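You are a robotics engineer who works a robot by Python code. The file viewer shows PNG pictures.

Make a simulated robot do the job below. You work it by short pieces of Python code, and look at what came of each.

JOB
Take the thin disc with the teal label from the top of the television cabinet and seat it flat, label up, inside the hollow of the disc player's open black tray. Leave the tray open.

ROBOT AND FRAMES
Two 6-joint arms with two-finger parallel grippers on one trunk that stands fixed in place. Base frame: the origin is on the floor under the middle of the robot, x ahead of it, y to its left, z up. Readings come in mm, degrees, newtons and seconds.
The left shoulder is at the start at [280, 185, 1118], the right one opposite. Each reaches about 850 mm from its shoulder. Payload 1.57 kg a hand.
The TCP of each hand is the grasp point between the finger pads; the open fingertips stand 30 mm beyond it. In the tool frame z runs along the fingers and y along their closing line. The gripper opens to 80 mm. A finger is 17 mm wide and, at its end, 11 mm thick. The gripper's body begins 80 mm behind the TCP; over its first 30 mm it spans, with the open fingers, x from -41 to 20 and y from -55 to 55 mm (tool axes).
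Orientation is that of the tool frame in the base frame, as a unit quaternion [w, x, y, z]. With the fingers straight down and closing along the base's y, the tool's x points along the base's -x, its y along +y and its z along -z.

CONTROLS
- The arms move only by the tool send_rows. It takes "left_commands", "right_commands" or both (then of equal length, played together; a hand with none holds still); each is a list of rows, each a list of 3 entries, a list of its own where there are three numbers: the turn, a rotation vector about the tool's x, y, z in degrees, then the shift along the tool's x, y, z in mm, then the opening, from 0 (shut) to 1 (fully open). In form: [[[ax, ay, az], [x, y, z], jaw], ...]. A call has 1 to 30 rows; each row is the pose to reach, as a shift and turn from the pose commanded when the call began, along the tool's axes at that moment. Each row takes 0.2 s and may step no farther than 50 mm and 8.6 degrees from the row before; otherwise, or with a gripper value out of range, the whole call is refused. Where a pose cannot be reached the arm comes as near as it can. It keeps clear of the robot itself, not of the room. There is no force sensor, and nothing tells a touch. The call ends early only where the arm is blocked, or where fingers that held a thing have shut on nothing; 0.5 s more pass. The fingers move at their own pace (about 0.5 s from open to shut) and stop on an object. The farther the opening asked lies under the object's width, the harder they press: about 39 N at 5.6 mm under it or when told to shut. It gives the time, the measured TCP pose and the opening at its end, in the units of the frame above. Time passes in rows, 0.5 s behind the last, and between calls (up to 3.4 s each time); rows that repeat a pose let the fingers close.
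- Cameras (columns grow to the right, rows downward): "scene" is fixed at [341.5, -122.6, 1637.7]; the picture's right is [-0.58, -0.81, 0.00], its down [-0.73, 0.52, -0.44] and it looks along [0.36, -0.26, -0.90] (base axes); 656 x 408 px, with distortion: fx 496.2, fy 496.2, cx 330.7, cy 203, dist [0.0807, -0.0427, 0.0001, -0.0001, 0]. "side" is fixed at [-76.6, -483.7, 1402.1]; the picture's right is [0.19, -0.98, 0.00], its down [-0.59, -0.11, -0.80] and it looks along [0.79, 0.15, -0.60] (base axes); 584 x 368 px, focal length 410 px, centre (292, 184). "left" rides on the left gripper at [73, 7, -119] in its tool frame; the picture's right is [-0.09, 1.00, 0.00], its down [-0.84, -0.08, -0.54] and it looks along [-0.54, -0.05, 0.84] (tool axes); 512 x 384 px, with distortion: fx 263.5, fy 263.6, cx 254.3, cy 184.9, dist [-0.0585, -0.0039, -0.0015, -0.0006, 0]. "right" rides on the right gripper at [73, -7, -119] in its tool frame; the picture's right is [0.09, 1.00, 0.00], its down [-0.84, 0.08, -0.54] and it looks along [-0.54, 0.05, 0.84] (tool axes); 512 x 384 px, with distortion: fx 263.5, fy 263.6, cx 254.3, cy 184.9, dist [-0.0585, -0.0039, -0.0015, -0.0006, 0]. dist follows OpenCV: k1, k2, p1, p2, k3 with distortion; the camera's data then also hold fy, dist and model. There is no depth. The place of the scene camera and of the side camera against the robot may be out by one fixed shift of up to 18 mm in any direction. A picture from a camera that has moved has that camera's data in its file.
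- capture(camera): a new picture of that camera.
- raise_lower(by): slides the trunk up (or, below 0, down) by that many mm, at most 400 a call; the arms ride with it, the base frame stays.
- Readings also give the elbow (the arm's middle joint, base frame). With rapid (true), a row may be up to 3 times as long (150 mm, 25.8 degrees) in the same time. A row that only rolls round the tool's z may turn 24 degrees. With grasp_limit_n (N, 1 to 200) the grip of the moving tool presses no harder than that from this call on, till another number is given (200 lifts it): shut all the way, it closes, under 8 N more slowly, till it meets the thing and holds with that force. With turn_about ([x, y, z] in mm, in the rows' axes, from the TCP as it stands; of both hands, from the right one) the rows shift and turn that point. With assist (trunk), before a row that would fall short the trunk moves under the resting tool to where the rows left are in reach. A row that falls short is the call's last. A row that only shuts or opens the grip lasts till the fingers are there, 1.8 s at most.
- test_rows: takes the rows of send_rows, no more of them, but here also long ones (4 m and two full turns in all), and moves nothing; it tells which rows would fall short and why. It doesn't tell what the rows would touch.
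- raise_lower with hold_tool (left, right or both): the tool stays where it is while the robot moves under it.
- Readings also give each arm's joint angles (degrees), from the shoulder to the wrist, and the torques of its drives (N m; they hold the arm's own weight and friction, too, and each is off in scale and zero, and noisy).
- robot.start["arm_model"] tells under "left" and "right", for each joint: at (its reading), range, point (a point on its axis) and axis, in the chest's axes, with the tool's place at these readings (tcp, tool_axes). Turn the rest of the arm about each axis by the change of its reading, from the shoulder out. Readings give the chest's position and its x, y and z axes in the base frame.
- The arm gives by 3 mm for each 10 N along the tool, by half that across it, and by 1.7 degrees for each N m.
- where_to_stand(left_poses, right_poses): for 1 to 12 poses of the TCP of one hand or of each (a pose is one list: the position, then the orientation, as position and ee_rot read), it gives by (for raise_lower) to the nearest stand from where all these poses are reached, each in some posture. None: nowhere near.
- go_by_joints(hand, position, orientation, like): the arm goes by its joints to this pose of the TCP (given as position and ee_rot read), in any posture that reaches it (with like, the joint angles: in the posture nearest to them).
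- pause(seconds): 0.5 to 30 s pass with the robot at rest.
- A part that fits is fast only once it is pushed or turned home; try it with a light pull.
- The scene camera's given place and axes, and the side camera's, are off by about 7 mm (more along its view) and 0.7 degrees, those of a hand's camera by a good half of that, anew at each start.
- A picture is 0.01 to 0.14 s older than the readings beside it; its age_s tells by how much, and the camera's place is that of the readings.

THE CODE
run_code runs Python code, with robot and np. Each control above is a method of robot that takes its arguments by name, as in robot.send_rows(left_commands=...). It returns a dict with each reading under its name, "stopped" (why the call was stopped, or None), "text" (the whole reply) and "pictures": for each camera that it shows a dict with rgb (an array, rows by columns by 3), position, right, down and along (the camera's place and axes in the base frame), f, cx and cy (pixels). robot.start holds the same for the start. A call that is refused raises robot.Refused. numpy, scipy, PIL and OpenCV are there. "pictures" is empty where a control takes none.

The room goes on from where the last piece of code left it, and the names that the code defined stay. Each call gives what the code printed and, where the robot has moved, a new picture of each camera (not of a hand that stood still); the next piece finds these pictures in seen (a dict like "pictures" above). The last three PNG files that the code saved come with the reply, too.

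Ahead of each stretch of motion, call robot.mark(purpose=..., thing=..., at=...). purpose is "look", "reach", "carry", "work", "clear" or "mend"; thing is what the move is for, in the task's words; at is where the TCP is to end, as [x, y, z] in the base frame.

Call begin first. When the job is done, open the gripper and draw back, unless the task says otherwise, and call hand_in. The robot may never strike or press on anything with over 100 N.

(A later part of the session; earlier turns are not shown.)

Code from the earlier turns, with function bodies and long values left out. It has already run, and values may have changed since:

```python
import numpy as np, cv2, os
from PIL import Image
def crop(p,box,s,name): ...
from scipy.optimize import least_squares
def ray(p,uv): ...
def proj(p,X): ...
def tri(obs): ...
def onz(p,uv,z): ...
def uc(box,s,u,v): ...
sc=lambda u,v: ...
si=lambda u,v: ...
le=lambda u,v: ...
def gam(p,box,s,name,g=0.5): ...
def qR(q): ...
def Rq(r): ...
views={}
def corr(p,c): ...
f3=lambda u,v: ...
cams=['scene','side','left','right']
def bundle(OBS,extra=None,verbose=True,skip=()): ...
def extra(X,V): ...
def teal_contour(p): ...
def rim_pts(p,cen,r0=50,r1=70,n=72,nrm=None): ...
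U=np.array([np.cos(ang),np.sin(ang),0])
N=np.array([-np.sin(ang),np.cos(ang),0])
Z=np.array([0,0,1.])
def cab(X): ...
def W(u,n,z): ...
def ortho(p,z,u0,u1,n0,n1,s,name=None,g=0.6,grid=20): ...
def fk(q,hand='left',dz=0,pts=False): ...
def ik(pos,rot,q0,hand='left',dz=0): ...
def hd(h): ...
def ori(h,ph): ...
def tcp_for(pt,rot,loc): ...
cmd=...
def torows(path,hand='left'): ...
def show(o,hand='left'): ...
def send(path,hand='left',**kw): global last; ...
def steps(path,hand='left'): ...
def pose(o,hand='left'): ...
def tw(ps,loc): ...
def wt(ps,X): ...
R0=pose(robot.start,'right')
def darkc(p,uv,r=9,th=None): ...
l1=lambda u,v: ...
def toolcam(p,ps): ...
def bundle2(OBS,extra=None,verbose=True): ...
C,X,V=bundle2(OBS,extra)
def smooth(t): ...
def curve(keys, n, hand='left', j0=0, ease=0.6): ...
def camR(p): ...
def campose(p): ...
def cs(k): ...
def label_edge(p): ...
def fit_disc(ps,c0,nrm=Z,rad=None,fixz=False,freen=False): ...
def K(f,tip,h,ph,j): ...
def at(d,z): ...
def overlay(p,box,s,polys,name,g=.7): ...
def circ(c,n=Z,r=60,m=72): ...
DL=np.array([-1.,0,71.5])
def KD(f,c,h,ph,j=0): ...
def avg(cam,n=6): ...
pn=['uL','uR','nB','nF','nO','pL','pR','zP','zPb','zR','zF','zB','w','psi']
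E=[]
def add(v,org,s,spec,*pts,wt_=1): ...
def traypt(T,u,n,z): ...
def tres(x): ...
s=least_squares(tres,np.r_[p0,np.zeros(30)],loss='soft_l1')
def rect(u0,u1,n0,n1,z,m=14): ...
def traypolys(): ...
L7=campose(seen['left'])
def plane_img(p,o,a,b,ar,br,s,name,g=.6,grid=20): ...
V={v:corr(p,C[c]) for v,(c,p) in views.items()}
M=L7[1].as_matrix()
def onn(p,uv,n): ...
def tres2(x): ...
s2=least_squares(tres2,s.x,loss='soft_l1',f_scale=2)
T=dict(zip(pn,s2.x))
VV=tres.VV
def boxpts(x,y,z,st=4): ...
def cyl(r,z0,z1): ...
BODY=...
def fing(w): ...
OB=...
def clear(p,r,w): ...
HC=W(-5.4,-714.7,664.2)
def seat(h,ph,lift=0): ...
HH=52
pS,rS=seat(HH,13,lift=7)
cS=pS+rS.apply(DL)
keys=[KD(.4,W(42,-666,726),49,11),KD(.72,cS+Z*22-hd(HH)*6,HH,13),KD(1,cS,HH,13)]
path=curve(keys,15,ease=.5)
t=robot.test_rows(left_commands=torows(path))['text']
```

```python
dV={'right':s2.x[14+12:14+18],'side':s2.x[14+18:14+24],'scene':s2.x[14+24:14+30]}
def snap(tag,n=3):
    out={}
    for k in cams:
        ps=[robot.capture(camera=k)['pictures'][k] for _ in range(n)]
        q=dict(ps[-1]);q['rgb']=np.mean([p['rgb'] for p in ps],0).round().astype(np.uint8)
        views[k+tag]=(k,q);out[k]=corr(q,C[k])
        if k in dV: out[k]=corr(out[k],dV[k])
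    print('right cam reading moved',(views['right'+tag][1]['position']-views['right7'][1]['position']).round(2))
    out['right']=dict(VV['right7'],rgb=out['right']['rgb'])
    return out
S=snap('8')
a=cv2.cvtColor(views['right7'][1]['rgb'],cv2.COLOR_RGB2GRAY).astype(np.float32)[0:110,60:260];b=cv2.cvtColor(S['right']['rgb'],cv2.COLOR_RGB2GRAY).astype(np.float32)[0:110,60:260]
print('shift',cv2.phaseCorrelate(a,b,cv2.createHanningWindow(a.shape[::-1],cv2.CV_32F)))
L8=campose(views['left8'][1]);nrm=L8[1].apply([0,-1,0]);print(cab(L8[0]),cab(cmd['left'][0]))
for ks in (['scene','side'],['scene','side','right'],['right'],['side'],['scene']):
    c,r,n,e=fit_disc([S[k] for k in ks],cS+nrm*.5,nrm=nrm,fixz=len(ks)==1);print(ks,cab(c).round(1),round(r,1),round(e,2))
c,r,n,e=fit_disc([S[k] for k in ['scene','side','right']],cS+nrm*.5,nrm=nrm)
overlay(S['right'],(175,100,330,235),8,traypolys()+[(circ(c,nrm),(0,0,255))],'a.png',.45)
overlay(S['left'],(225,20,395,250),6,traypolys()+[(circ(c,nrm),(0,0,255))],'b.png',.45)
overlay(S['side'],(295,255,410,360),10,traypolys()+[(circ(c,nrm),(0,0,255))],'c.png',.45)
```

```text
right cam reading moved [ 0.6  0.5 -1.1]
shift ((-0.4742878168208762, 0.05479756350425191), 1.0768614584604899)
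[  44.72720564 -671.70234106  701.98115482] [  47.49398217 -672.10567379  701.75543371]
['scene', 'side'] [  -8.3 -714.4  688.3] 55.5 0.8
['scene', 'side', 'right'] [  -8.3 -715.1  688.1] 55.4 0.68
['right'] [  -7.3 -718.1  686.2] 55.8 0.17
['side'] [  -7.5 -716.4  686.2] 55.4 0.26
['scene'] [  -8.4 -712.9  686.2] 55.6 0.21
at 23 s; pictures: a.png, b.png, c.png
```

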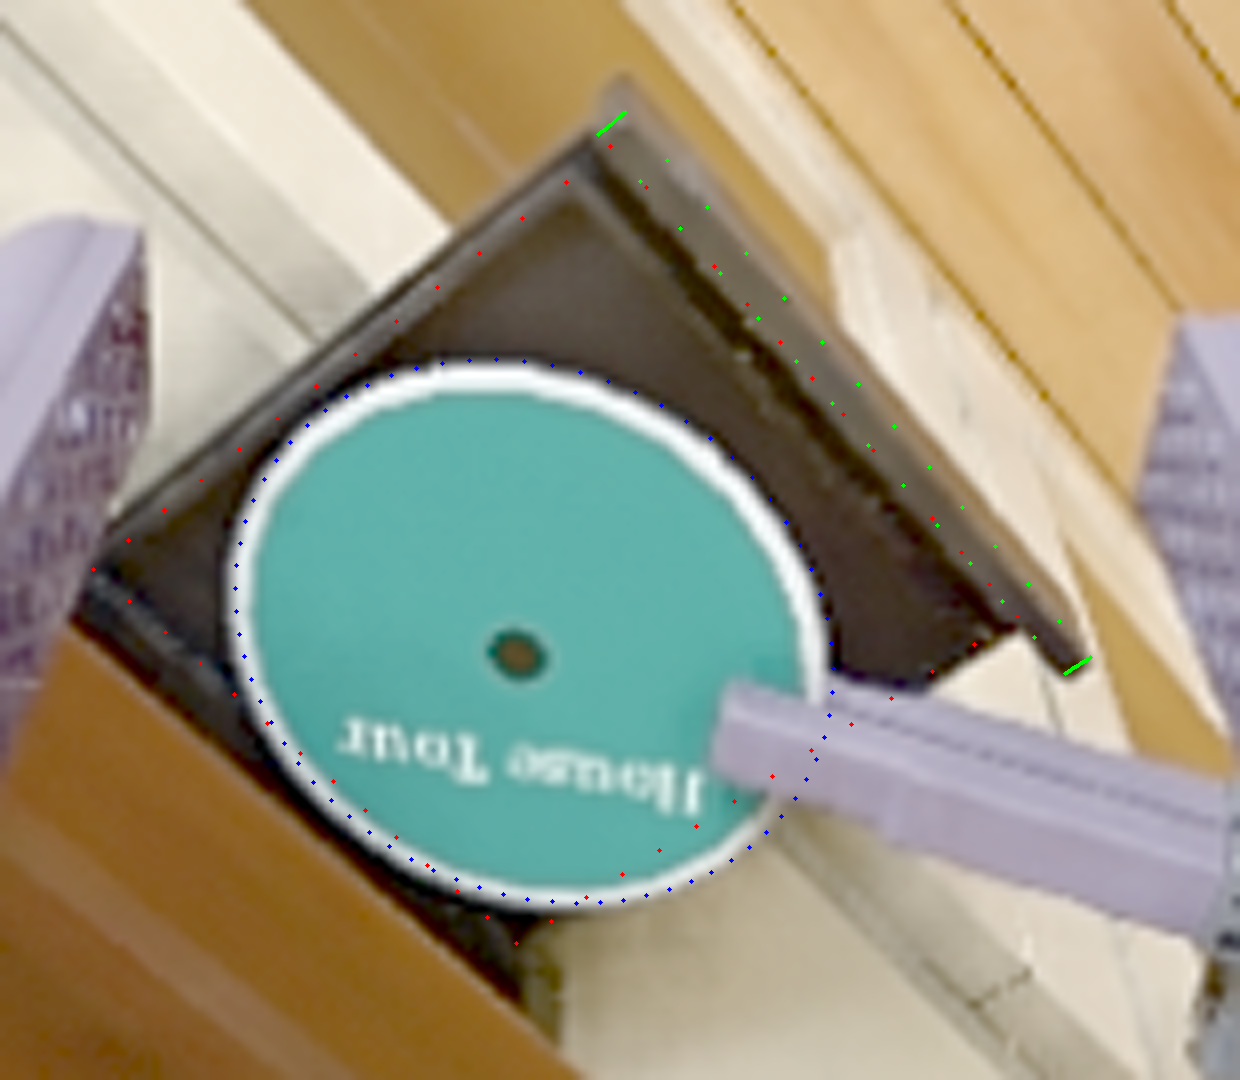

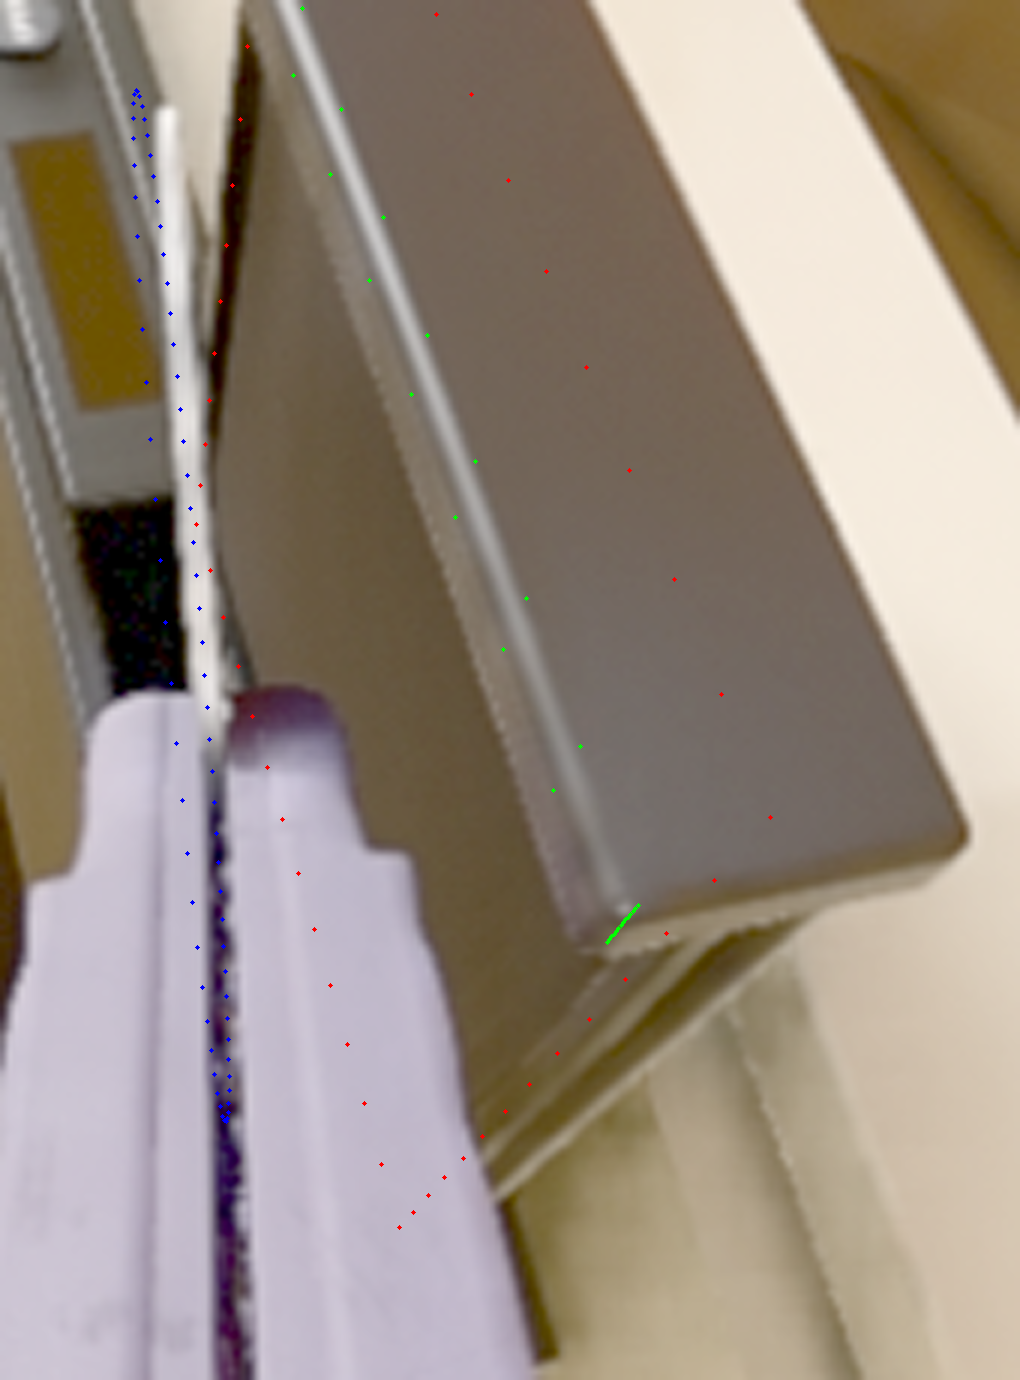

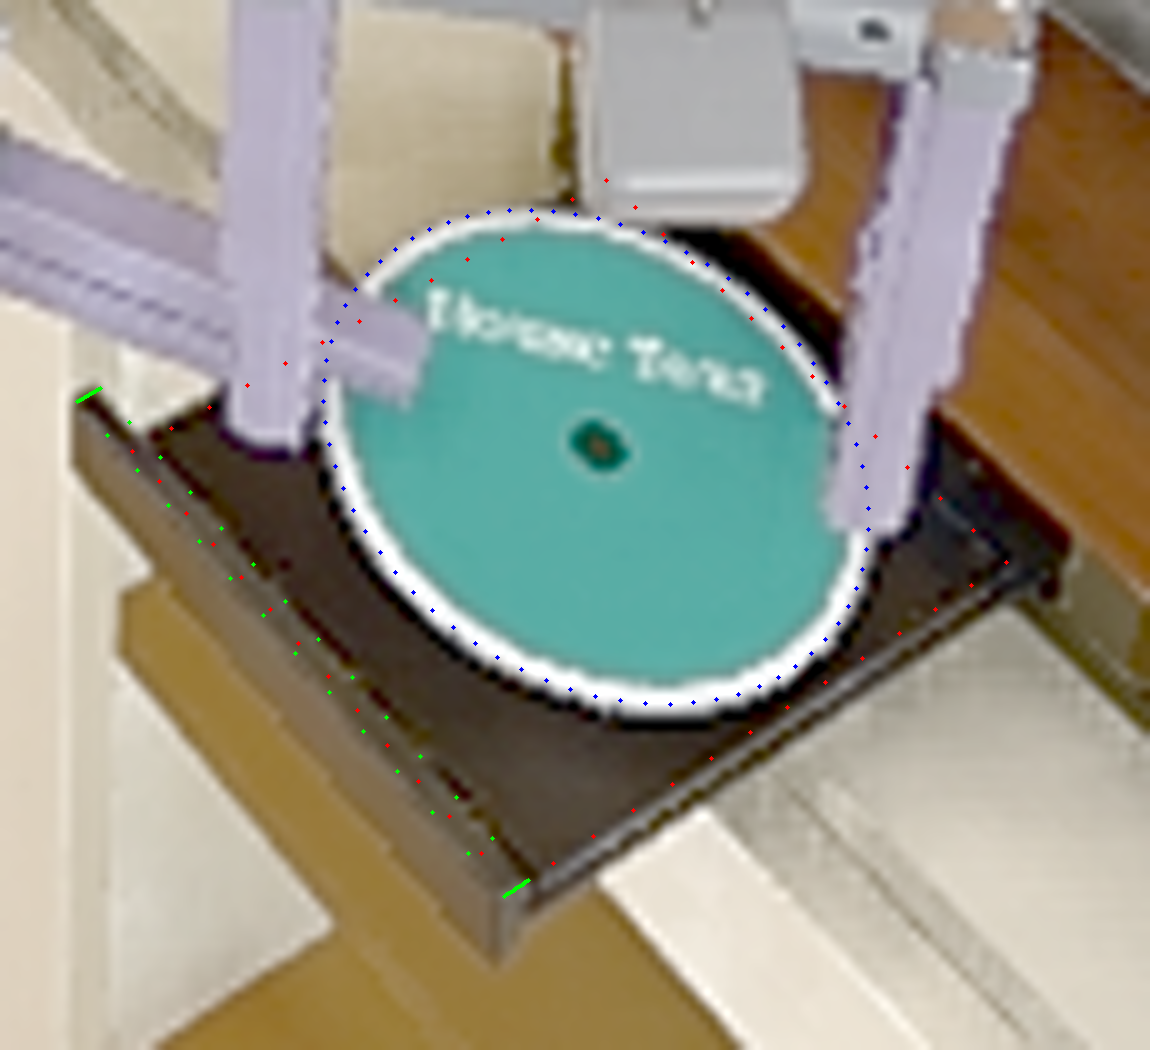

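```python
gam(S['left'],(295,145,395,230),12,'a.png',.45)
gam(S['left'],(238,15,290,150),10,'b.png',.45)
gam(S['scene'],(385,230,485,320),10,'c.png',.5)
```

```text
at 23 s; pictures: a.png, b.png, c.png
```

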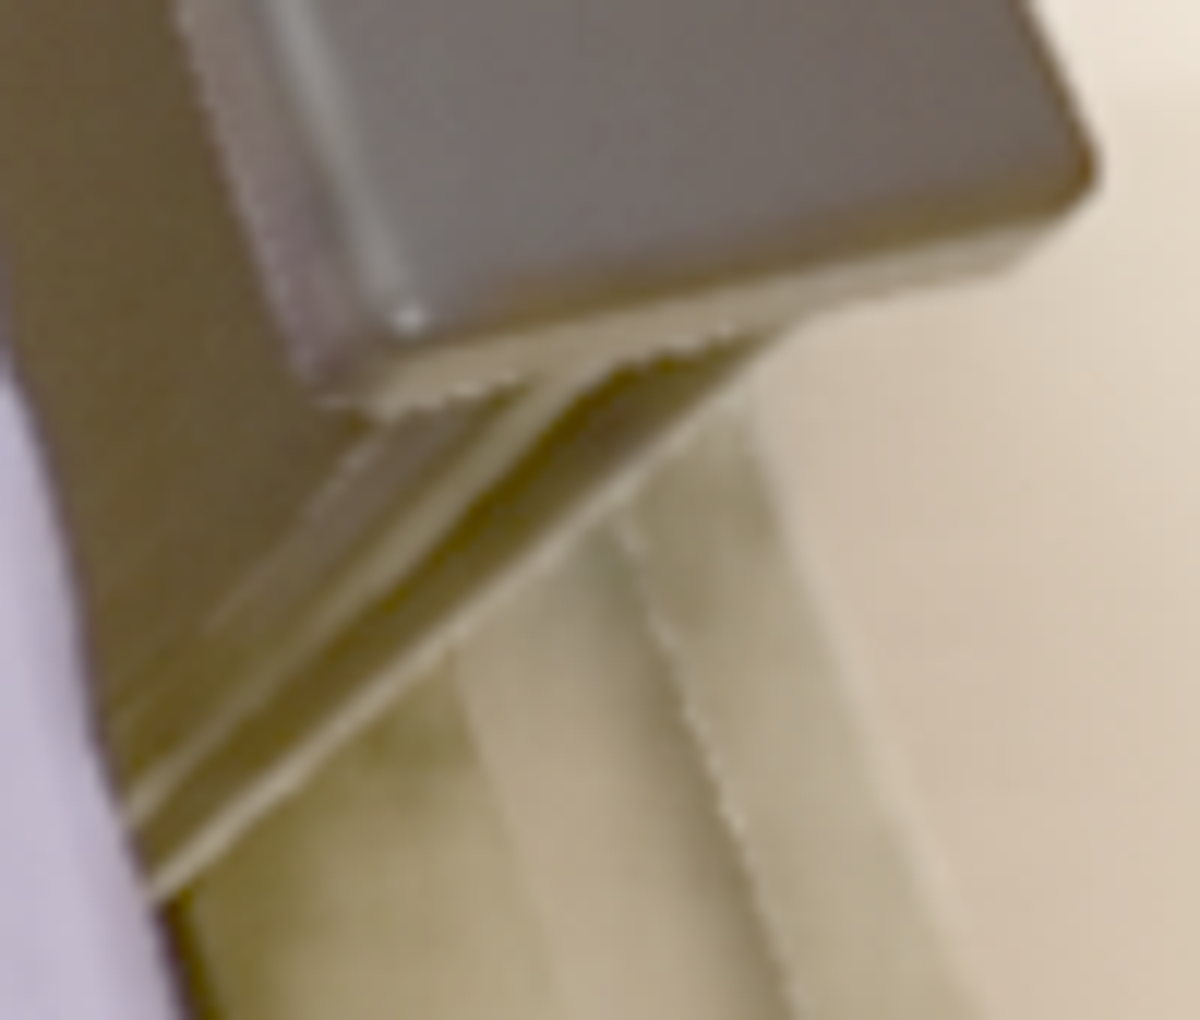

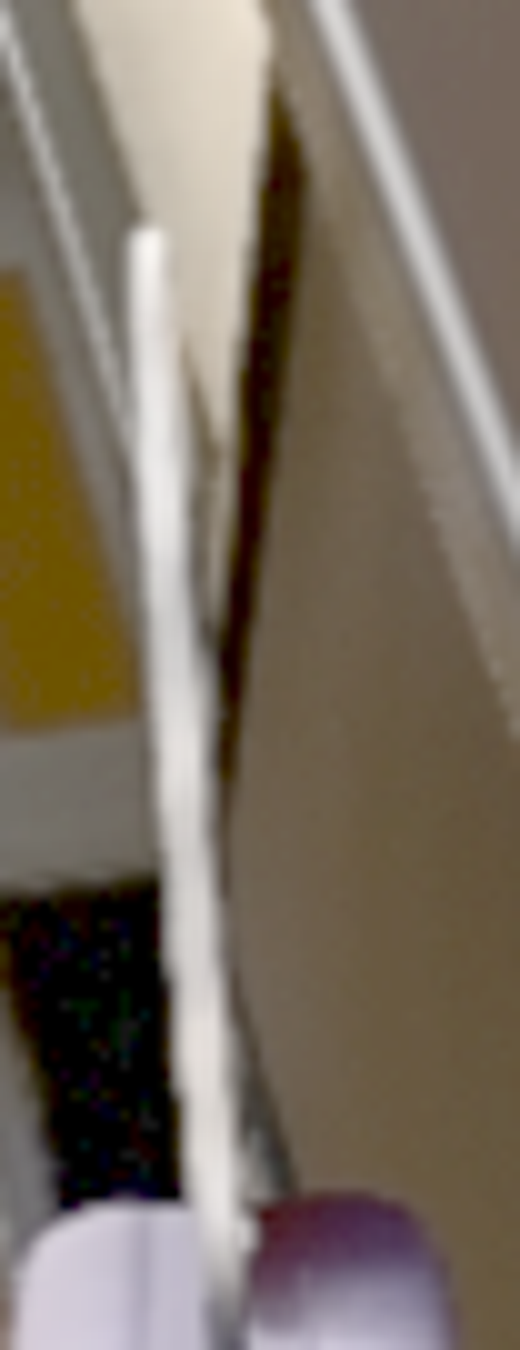

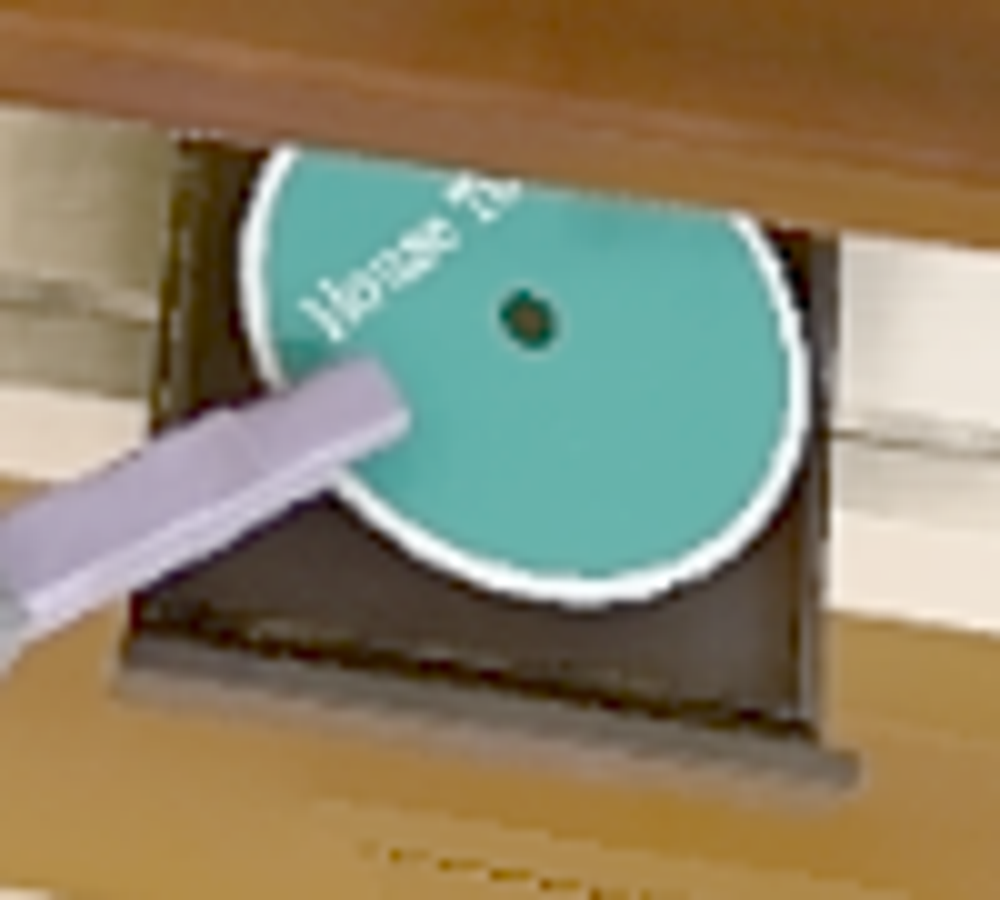

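```python
a=('left8',(295,145),12)
add(*a,('uL-w',None,'zR'),(385,418),(110,735));add(*a,('uL',None,'zF'),(610,370),(133,825),wt_=.5);add(*a,('uL',None,'zB'),(815,320),(160,897))
add(*a,('pL','nO','zP'),(410,335),wt_=.5);add(*a,('pL','nO','zPb'),(1112,180),wt_=.5);add(*a,('pL','nF','zP'),(300,425),wt_=.4);add(*a,('pL','nF','zPb'),(1005,275),wt_=.4)
a=('left8',(238,15),10)
add(*a,('uR',None,'zR'),(268,100),(220,640));add(*a,('uR+w',None,'zF'),(305,200),(243,700));add(*a,(None,'nB+w','zF'),(248,1040),(298,1185));add(*a,(None,'nO','zP'),(325,0));add(*a,(None,'nF','zP'),(510,720))
E=[e for e in E if not(e[0]=='left7' and e[1]==('uL',None,'zF'))]
vs=['left7','left6','right7','side0','scene0','left8']
cen={'right7':np.array(uc((175,100),8,517,656))+[.2,0],'side0':np.array(uc((295,255),10,599,446)),'scene0':np.array(uc((385,230),10,528,320))}
pl=corr(views['left8'][1],C['left']);v=ray(pl,uc((238,15),10,148,228))
# disc mid-plane as the left camera sees it
def jres(x):
    r=list(tres(x[:-3]));c=x[-3:];VV=tres.VV
    for v,uv in cen.items(): r+=list((proj(VV[v],c+nrm)-uv)/.3)
    uv=proj(VV['left8'],circ(c,nrm,m=720));i=uv[:,1].argmin();w=np.exp(-(uv[:,1]-uv[i,1])/.3);top=np.array([(uv[:,0]*w).sum()/w.sum(),uv[i,1]])
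    r+=list((top-uc((238,15),10,148,228))/.5)
    r.append((x[12]-4)/.7)
    return np.array(r)
s3=least_squares(jres,np.r_[s2.x,np.zeros(6),cS],loss='soft_l1',f_scale=2,diff_step=None)
T3=dict(zip(pn,s3.x));print(s3.cost,len(s3.fun),dict(zip(pn,s3.x.round(1).tolist())));print(s3.x[14:-3].reshape(-1,6).round(2));print('disc mid',cab(s3.x[-3:]),'cmd',cab(cS));print(s3.fun[-9:].round(1))
jres(s3.x);V3=tres.VV
print('front inner top',cab(onz(V3['right7'],np.array([uc((175,100),8,572,200),uc((175,100),8,700,335)]),T3['zR'])).round(1))
print('front inner top (scene)',cab(onz(V3['scene0'],np.array([uc((385,230),10,300,628),uc((385,230),10,720,690)]),T3['zR'])).round(1))
print('front inner top (left6)',cab(onz(V3['left6'],np.array([uc((330,0),7,645,75),uc((330,0),7,820,520)]),T3['zR'])).round(1))
```

```text
49.87782232339633 137 {'uL': 62.2, 'uR': -72.8, 'nB': -781.7, 'nF': -638.2, 'nO': -631.4, 'pL': 66.4, 'pR': -76.6, 'zP': 685.2, 'zPb': 661.5, 'zR': 668.0, 'zF': 666.4, 'zB': 660.2, 'w': 5.9, 'psi': -0.0}
[[-0.97  0.57  0.5  -0.02  0.14 -0.11]
 [ 0.57 -0.16 -1.29 -0.01  0.17 -0.06]
 [-0.37  0.22 -0.3  -0.06 -0.08  0.14]
 [ 0.06 -0.05  0.03  0.    0.04  0.01]
 [-0.03 -0.22  0.35  0.11 -0.04 -0.01]
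 [ 0.51 -0.5  -0.01 -0.06 -0.06 -0.09]]
disc mid [  -7.21263762 -716.60847297  684.93567605] cmd [  -6.78906372 -715.78525552  685.67143333]
[ 0.2 -1.5  0.4 -0.2 -0.9 -0.3 -0.4  0.3  2.7]
front inner top [[ -65.9 -653.4  668. ]
 [ -30.5 -652.2  668. ]]
front inner top (scene) [[  30.6 -650.1  668. ]
 [ -53.4 -651.2  668. ]]
front inner top (left6) [[ -34.9 -654.1  668. ]
 [  50.4 -654.8  668. ]]
at 23 s; pictures: none, as the robot has not moved
```

```python
p1=cmd['left'][0]+W(.2,.8,-5)
robot.mark(purpose='carry',thing='thin disc with the teal label into the hollow of the open tray',at=p1.tolist())
o=send(curve([(1,p1,rS,0)],3))
far=p1+rS.apply([-1,1,130.5])
def rel(ph,w,h,back=0):
    r=ori(HH,ph);near=far-hd(HH)*(np.sqrt(120**2-h**2)+back)+Z*h
    return (near-r.apply([-1,w/2,10.5]),r,(w+.6)/80)
path=[(p1,rS,.17)]+[rel(*a) for a in [(14,13,21.6),(16,16.5,22.2),(19,20,22.8),(23,23.5,23.3),(27.5,23.5,23.5),(32,23.5,23.5),(36.5,23.5,23.5),(40.5,23.5,23.5),(43,23.5,23.5,1),(44,23.5,23.5,3),(44,23.5,23.5,6)]]
print([min(clear(p,r,j*80).values()) for p,r,j in path],ik(*path[-1][:2],[-60,60,0,88,-60,-30,120],dz=-155)[0].round())
print(steps(path));t=robot.test_rows(left_commands=torows(path))['text'];print(t)
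if 'every row' in t and not o['stopped']:
    robot.mark(purpose='carry',thing='thin disc: let its near rim down into the hollow',at=path[-1][0].tolist())
    o=send(path)
T=T3;VV=V3;dV={'side':s3.x[14+18:14+24],'scene':s3.x[14+24:14+30]}
def traypolys(): return [(rect(-67.5,57,-776.5,-652.3,668),(255,0,0))]
S=snap('9')
c,r,n,e=fit_disc([S[k] for k in ['scene','side','right']],HC+Z*12,freen=True,rad=55.5);print(cab(c).round(1),cab(n).round(3),e)
overlay(S['right'],(175,100,330,235),7,traypolys(),'a.png',.45)
overlay(S['left'],(150,20,395,250),4,traypolys(),'b.png',.45)
```

```text
t 23.6 stopped None | tcp [  46.2 -671.3  697.6] err [-1.4 -0.   0.8] rot err [-0.19  0.    0.17] w 0.7
 q [-58.2, 77.6, 0.0, 78.0, -45.5, -58.7, 107.4] tau [-0.02, -18.09, 0.25, -4.66, 0.39, -1.04, 0.09] chest [280.8, -1.1, 962.4]
[6.0, 6.0, 6.5, 7.8, 7.9, 7.1, 6.3, 5.6, 5.1, 4.8, 4.7, 4.7] [-62.  66.   0.  73. -90. -24. 154.]
(np.float64(3.0582584967910718), np.float64(4.500000000000012))
every row is in reach
t 26.7 stopped None | tcp [  42.4 -674.2  706. ] err [-2.3 -0.5  0.3] rot err [-0.02 -0.05  0.12] w 24.3
 q [-62.4, 66.4, 0.0, 73.3, -89.9, -24.1, 154.1] tau [0.14, -19.13, 0.5, -5.32, 0.27, -0.21, 0.18] chest [280.8, -1.1, 962.4]
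right cam reading moved [ 0.5  0.5 -1.1]
[  -9.1 -715.4  678.5] [-0.179 -0.116  0.977] 1.296903669106939
at 27 s; pictures: scene, left, side, a.png, b.png
```

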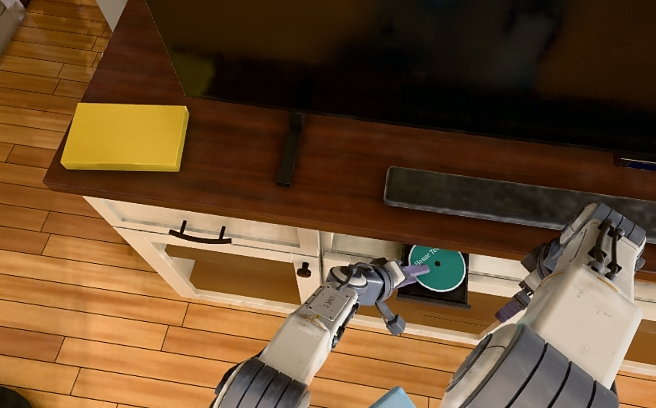

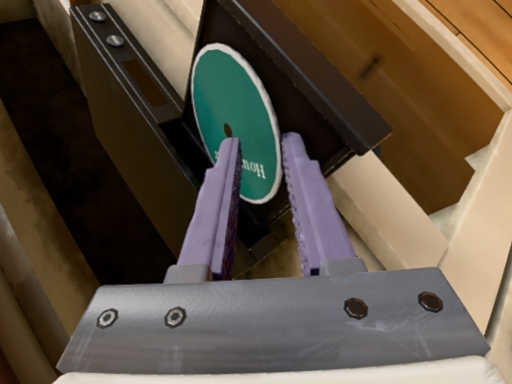

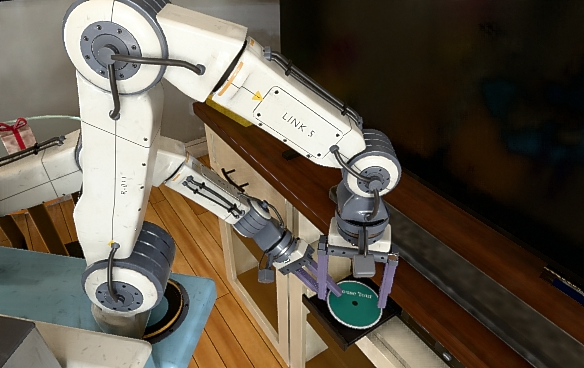

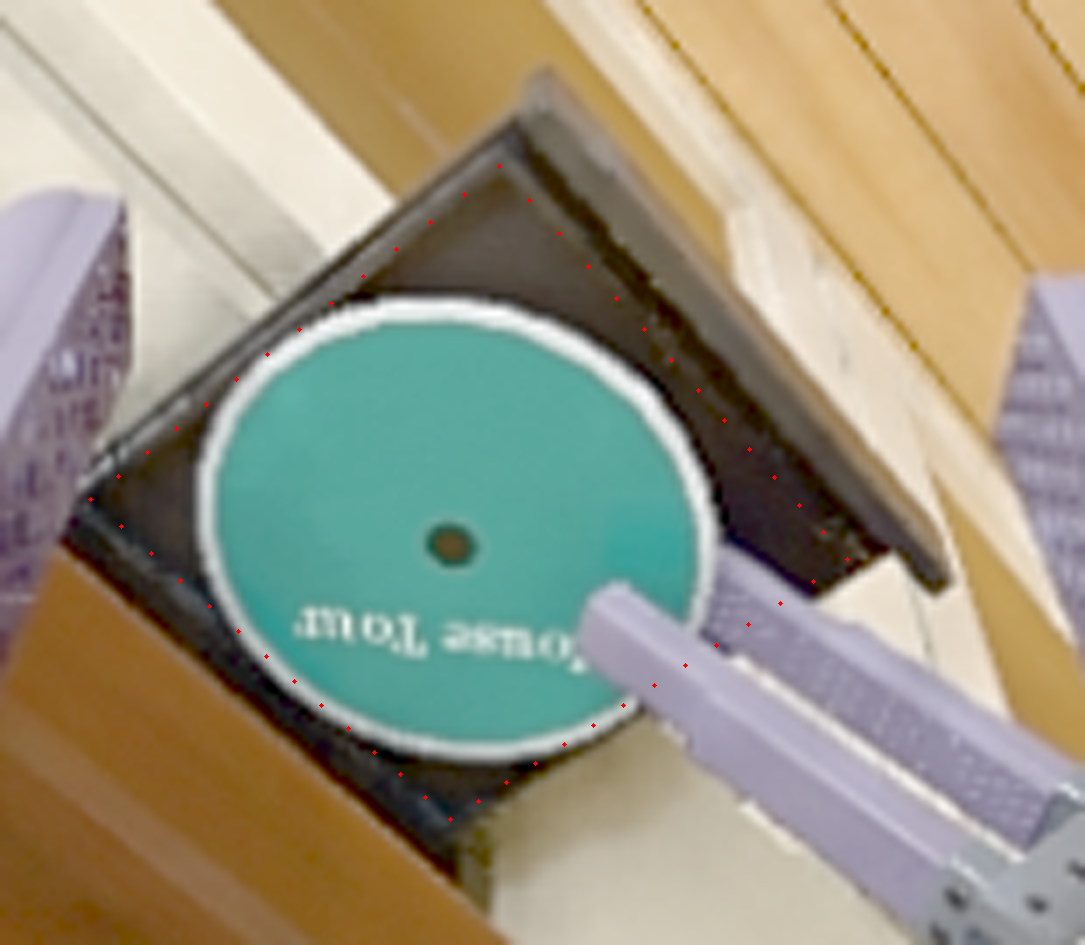

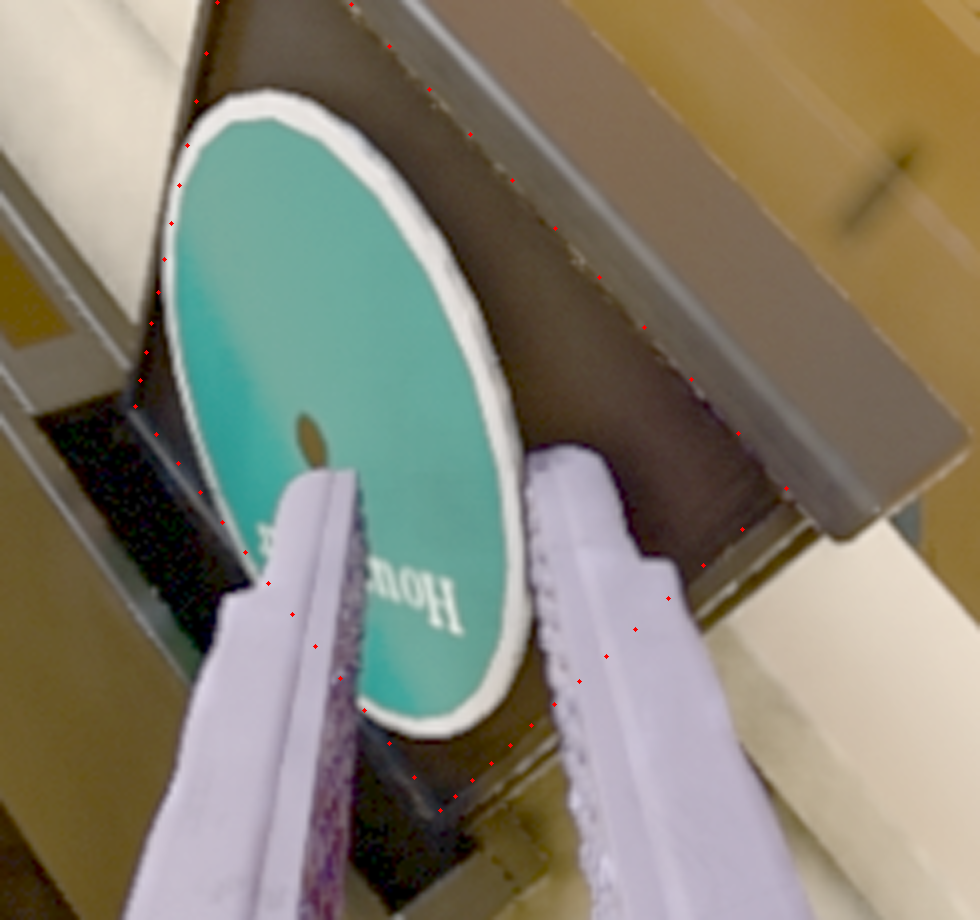

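```python
def dot(p,guess,r):
    uv=proj(p,guess);g=p['rgb'][...,1].astype(float)
    for _ in range(3):
        u,v=np.round(uv).astype(int);a=g[v-r:v+r+1,u-r:u+r+1];bg=np.percentile(a,75);w=np.clip(bg*.9-a,0,None);yy,xx=np.mgrid[-r:r+1,-r:r+1]
        uv=np.array([u+(w*xx).sum()/w.sum(),v+(w*yy).sum()/w.sum()])
    return uv
def centre(S,guess,left=None):
    ob=[(S[k],dot(S[k],guess,r)) for k,r in(('scene',6),('side',6),('right',7))]
    if left is not None: ob.append((S['left'],np.array(left)))
    c,e=tri(ob);print(cab(c).round(1),e);return c
S8={k:dict(S[k],rgb=views[k+'8'][1]['rgb']) for k in('scene','side','right')}
centre(S8,cS);c=centre(S,W(-8,-715,678));c=centre(S,W(-8,-715,678),uc((150,20),4,311,443))
c2,r,n,e=fit_disc([S['left'],S['right']],c,freen=True,rad=55.6);print(cab(c2).round(1),cab(n).round(3),np.degrees(np.arccos(n[2])),e)
L9=campose(views['left9'][1]);d=wt(L9,circ(c2-2*n,n,m=360));print(d[d[:,1].argmax()],cab(circ(c2-2*n,n,m=360))[:,2].min())
```

```text
[  -7.8 -716.3  687. ] [[-0.0, -0.0], [0.2, -0.2], [0.2, -0.3]]
[  -9.1 -716.6  676.2] [[-0.1, 0.0], [0.2, -0.2], [0.2, -0.4]]
[  -8.8 -716.8  676. ] [[-0.2, -0.1], [0.2, -0.3], [0.2, -0.3], [0.0, -0.7]]
[  -8.1 -717.6  676.1] [-0.112 -0.077  0.991] 7.814452487377268 0.345326744155102
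[-2.67165981 13.60053528 21.56288004] 665.9316989083231
at 27 s; pictures: none, as the robot has not moved
```

```python
path=[rel(44,23.5,23.5,b) for b in(7.5,9.5,11.5,13.5,16)]
pe,re,je=path[-1]
path+=[(pe-hd(HH)*a+Z*b,re,je) for a,b in((3,1.5),(8,6),(15,13),(21,19),(24,22))]
print([min(clear(p,r,j*80).values()) for p,r,j in path],clear(*path[-1][:2],24),ik(*path[-1][:2],[-60,60,0,88,-60,-30,120],dz=-155)[0].round())
t=robot.test_rows(left_commands=torows(path))['text'];print(t)
if 'every row' in t:
    robot.mark(purpose='clear',thing='thin disc with the teal label',at=path[-1][0].tolist())
    o=send(path)
S=snap('10')
c=centre(S,W(-6,-715,668))
c2,r,n,e=fit_disc([S['left'],S['right']],c,freen=True,rad=55.6);print(cab(c2).round(1),cab(n).round(3),np.degrees(np.arccos(n[2])),e)
gam(S['right'],(175,100,330,235),7,'a.png',.45)
gam(S['left'],(170,0,400,230),5,'b.png',.45)
gam(S['side'],(295,255,410,360),10,'c.png',.45)
```

```text
[4.7, 4.7, 4.7, 4.7, 4.1, 3.3, 6.9, 12.5, 12.6, 12.6] {'slab': 29.0, 'rail': 38.6, 'door': 53.3, 'post': 81.3, 'plate': 12.7, 'floor': 26.8, 'rimL': 23.0, 'rimF': 23.0, 'knob': 178.6} [-60.  60.   0.  84. -83. -26. 145.]
every row is in reach
t 29.0 stopped None | tcp [  70.1 -653.   728.5] err [-1.4 -0.3  0.8] rot err [-0.02 -0.05  0.12] w 24.2
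 q [-60.1, 59.8, 0.0, 83.7, -83.5, -25.7, 145.2] tau [0.22, -18.34, 0.36, -4.67, 0.22, -0.51, 0.16] chest [280.8, -1.1, 962.4]
right cam reading moved [ 0.6  0.5 -1.2]
[  -8.4 -717.6  668.2] [[-0.1, 0.0], [0.2, -0.2], [0.2, -0.3]]
[  -7.7 -718.1  667.9] [-0.013  0.013  1.   ] 1.0240848170302541 0.3043721187723101
at 29 s; pictures: scene, left, side, a.png, b.png, c.png
```

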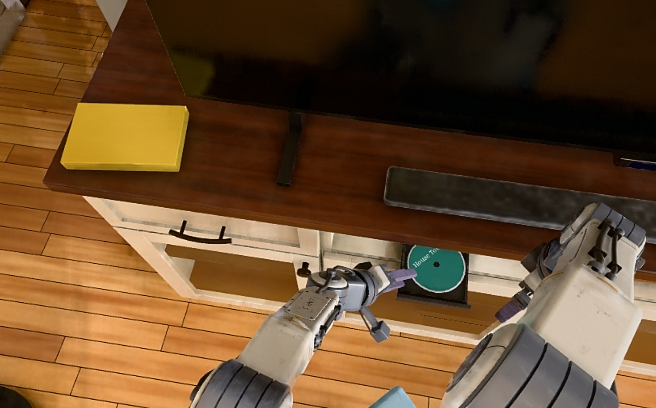

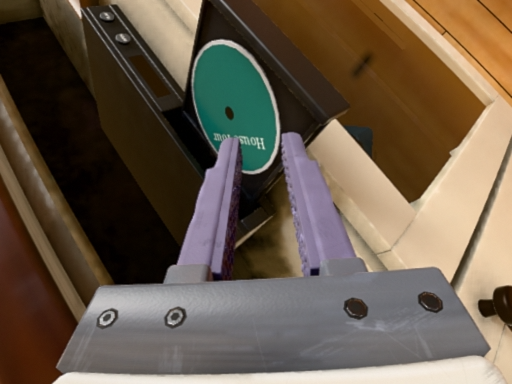

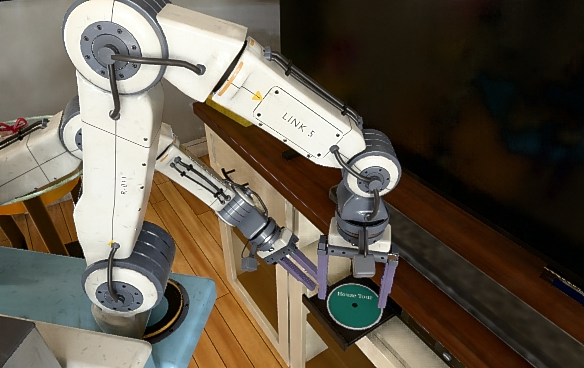

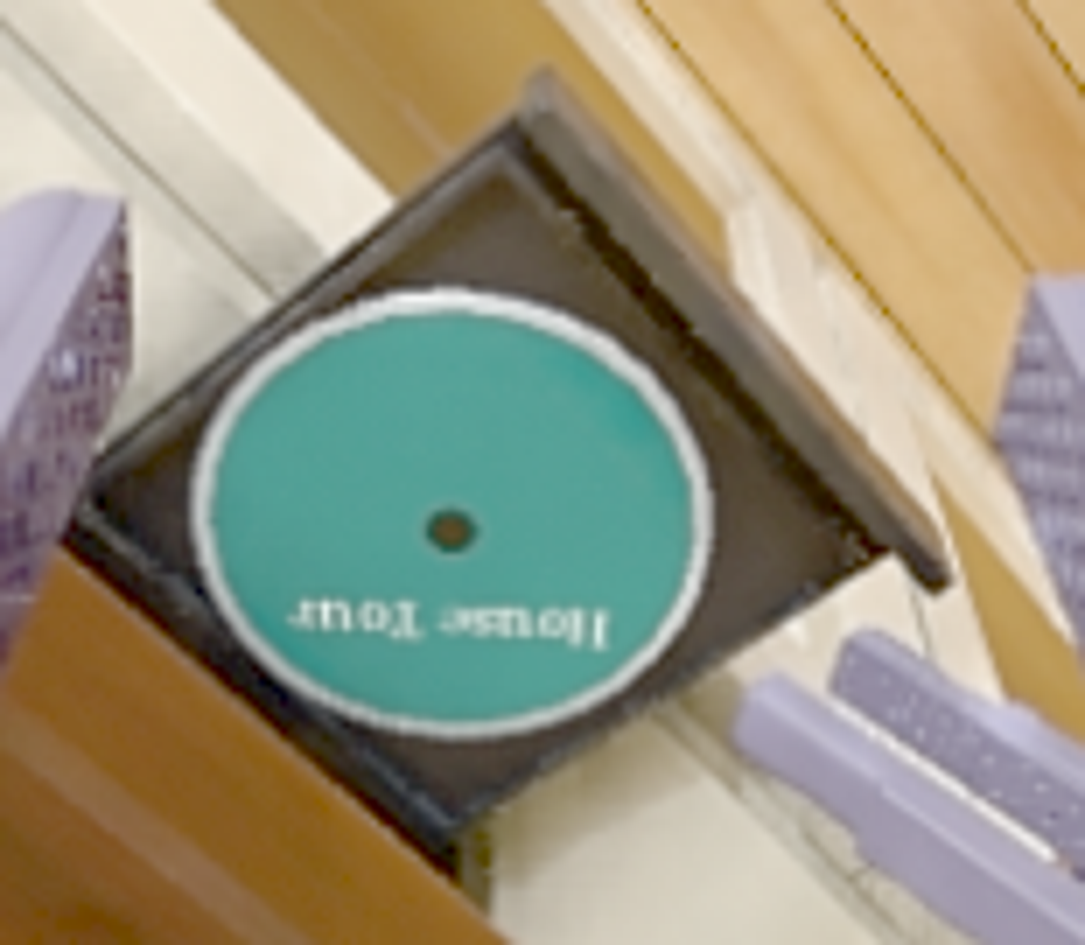

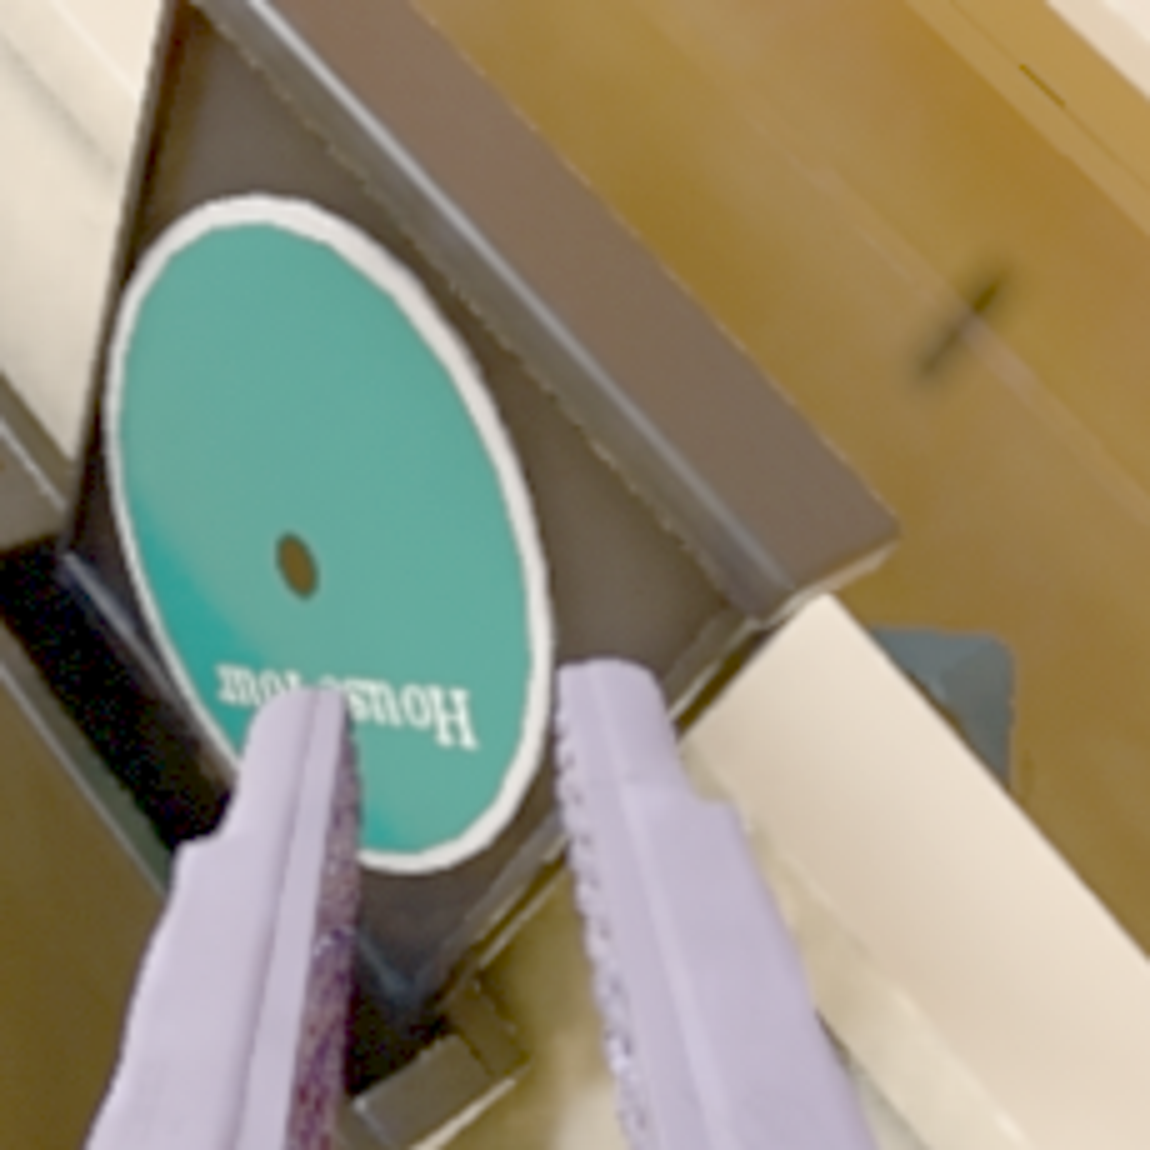

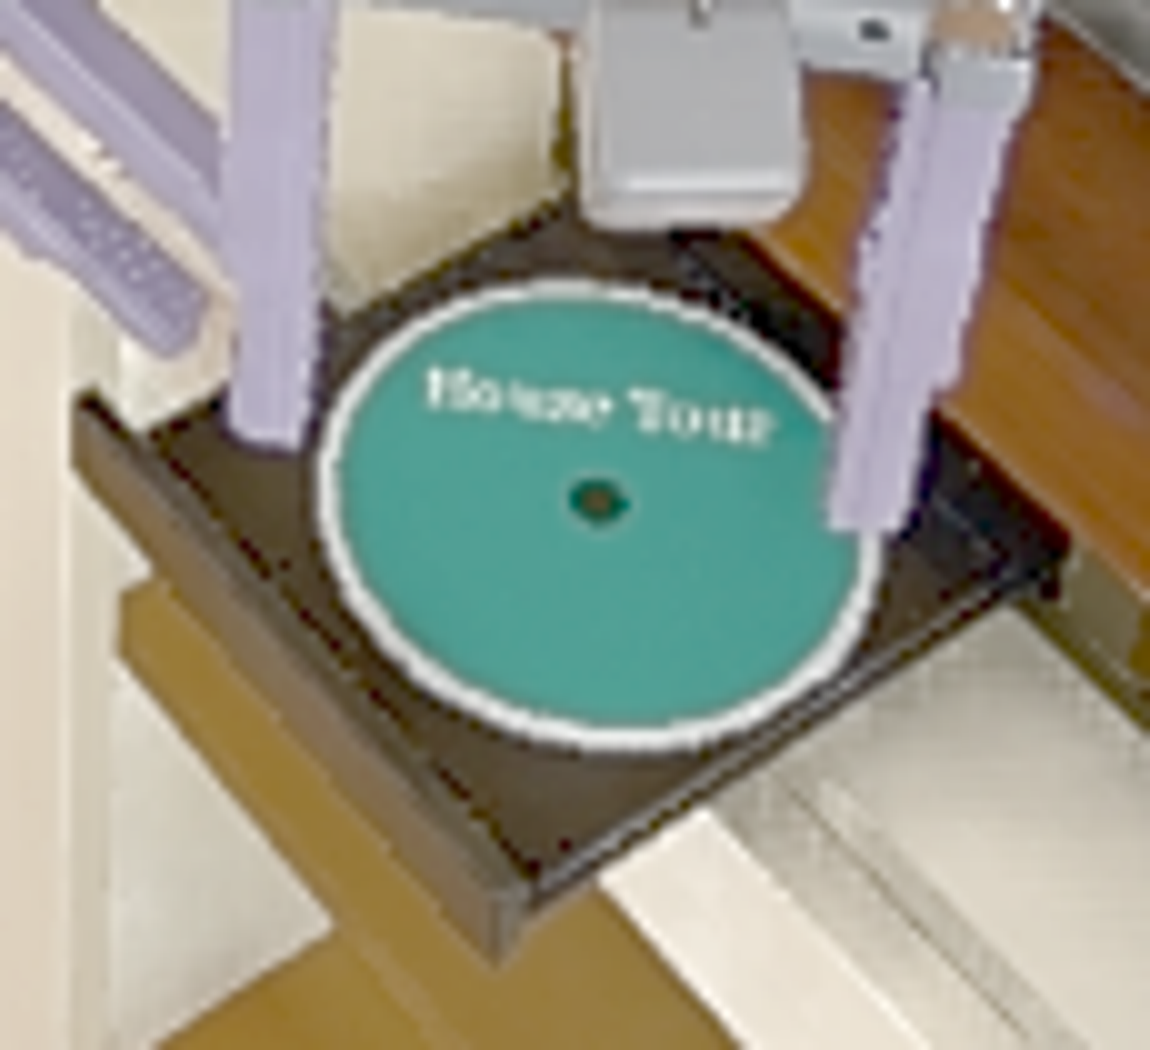

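```python
S=snap('10',8)
V={v:corr(p,C[c_]) for v,(c_,p) in views.items()}
def sub_edge(p,c,n,m=180):
    # sub-pixel teal/white boundary along radii
    a=np.cross(n,U);a/=np.linalg.norm(a);b=np.cross(n,a);im=p['rgb'].astype(np.float32);out=[]
    rs=np.linspace(50,59,91)
    for t in np.linspace(0,2*np.pi,m,endpoint=False):
        uv=proj(p,c+rs[:,None]*(a*np.cos(t)+b*np.sin(t))).astype(np.float32)
        val=cv2.remap(im,uv[:,:1],uv[:,1:],cv2.INTER_CUBIC)[:,0]
        if val[0,1]-val[0,0]<30: continue
        i=val[:,0].argmax()
        if val[i,0]<120 or val[i,2]-val[i,1]>12: continue
        j=np.argmax(val[:,0]>105);out.append(uv[j])
    return np.array(out)
def fit2(ps,c0):
    Es=[(p,ray(p,sub_edge(p,fit_disc([p],c0,rad=55.6)[0],Z))) for p in ps]
    def f(x):
        n=Z+x[3]*U+x[4]*N;n=n/np.linalg.norm(n)
        return np.concatenate([np.linalg.norm(p['position']+v*(((x[:3]-p['position'])@n)/(v@n))[:,None]-x[:3],axis=1)-55.9 for p,v in Es])
    s=least_squares(f,np.r_[c0,0,0],loss='soft_l1',f_scale=.5,x_scale='jac');return cab(s.x[:3]).round(1),s.x[3:].round(4),s.fun.std().round(2),len(s.fun)
for v,c0 in(('left1',W(229.5,-779,869.5)),('left2',W(229.5,-779,869.5)),('left3',W(224,-711,869.5)),('left10',c)): print(v,fit2([V[v]],c0))
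ims=[ortho(S[k],668,-85,75,-795,-635,5,g=.4,grid=10) for k in('left','right')]
Image.fromarray(np.concatenate(ims,1)).save('a.png')
gam(S['left'],(175,35,235,170),10,'b.png',.35)
A=views['right7'][1]['rgb'][165:225,180:250];B=S['right']['rgb'][165:225,180:250]
Image.fromarray(cv2.resize((255*np.clip(np.concatenate([A,B],1)/110.,0,1)**.6).astype(np.uint8),None,fx=11,fy=11,interpolation=cv2.INTER_CUBIC)).save('c.png')
```

```text
right cam reading moved [ 0.6  0.5 -1.2]
left1 (array([ 229.6, -777.7,  870.3]), array([ 0.0019, -0.0052]), np.float64(0.17), 147)
left2 (array([ 229.2, -779.7,  869.4]), array([ 0.0041, -0.0024]), np.float64(0.16), 128)
left3 (array([ 224.6, -712.4,  868.9]), array([ 0.0028, -0.0015]), np.float64(0.15), 128)
left10 (array([  -7.4, -717.5,  668.2]), array([-0.0017, -0.0007]), np.float64(0.19), 133)
at 29 s; pictures: a.png, b.png, c.png
```

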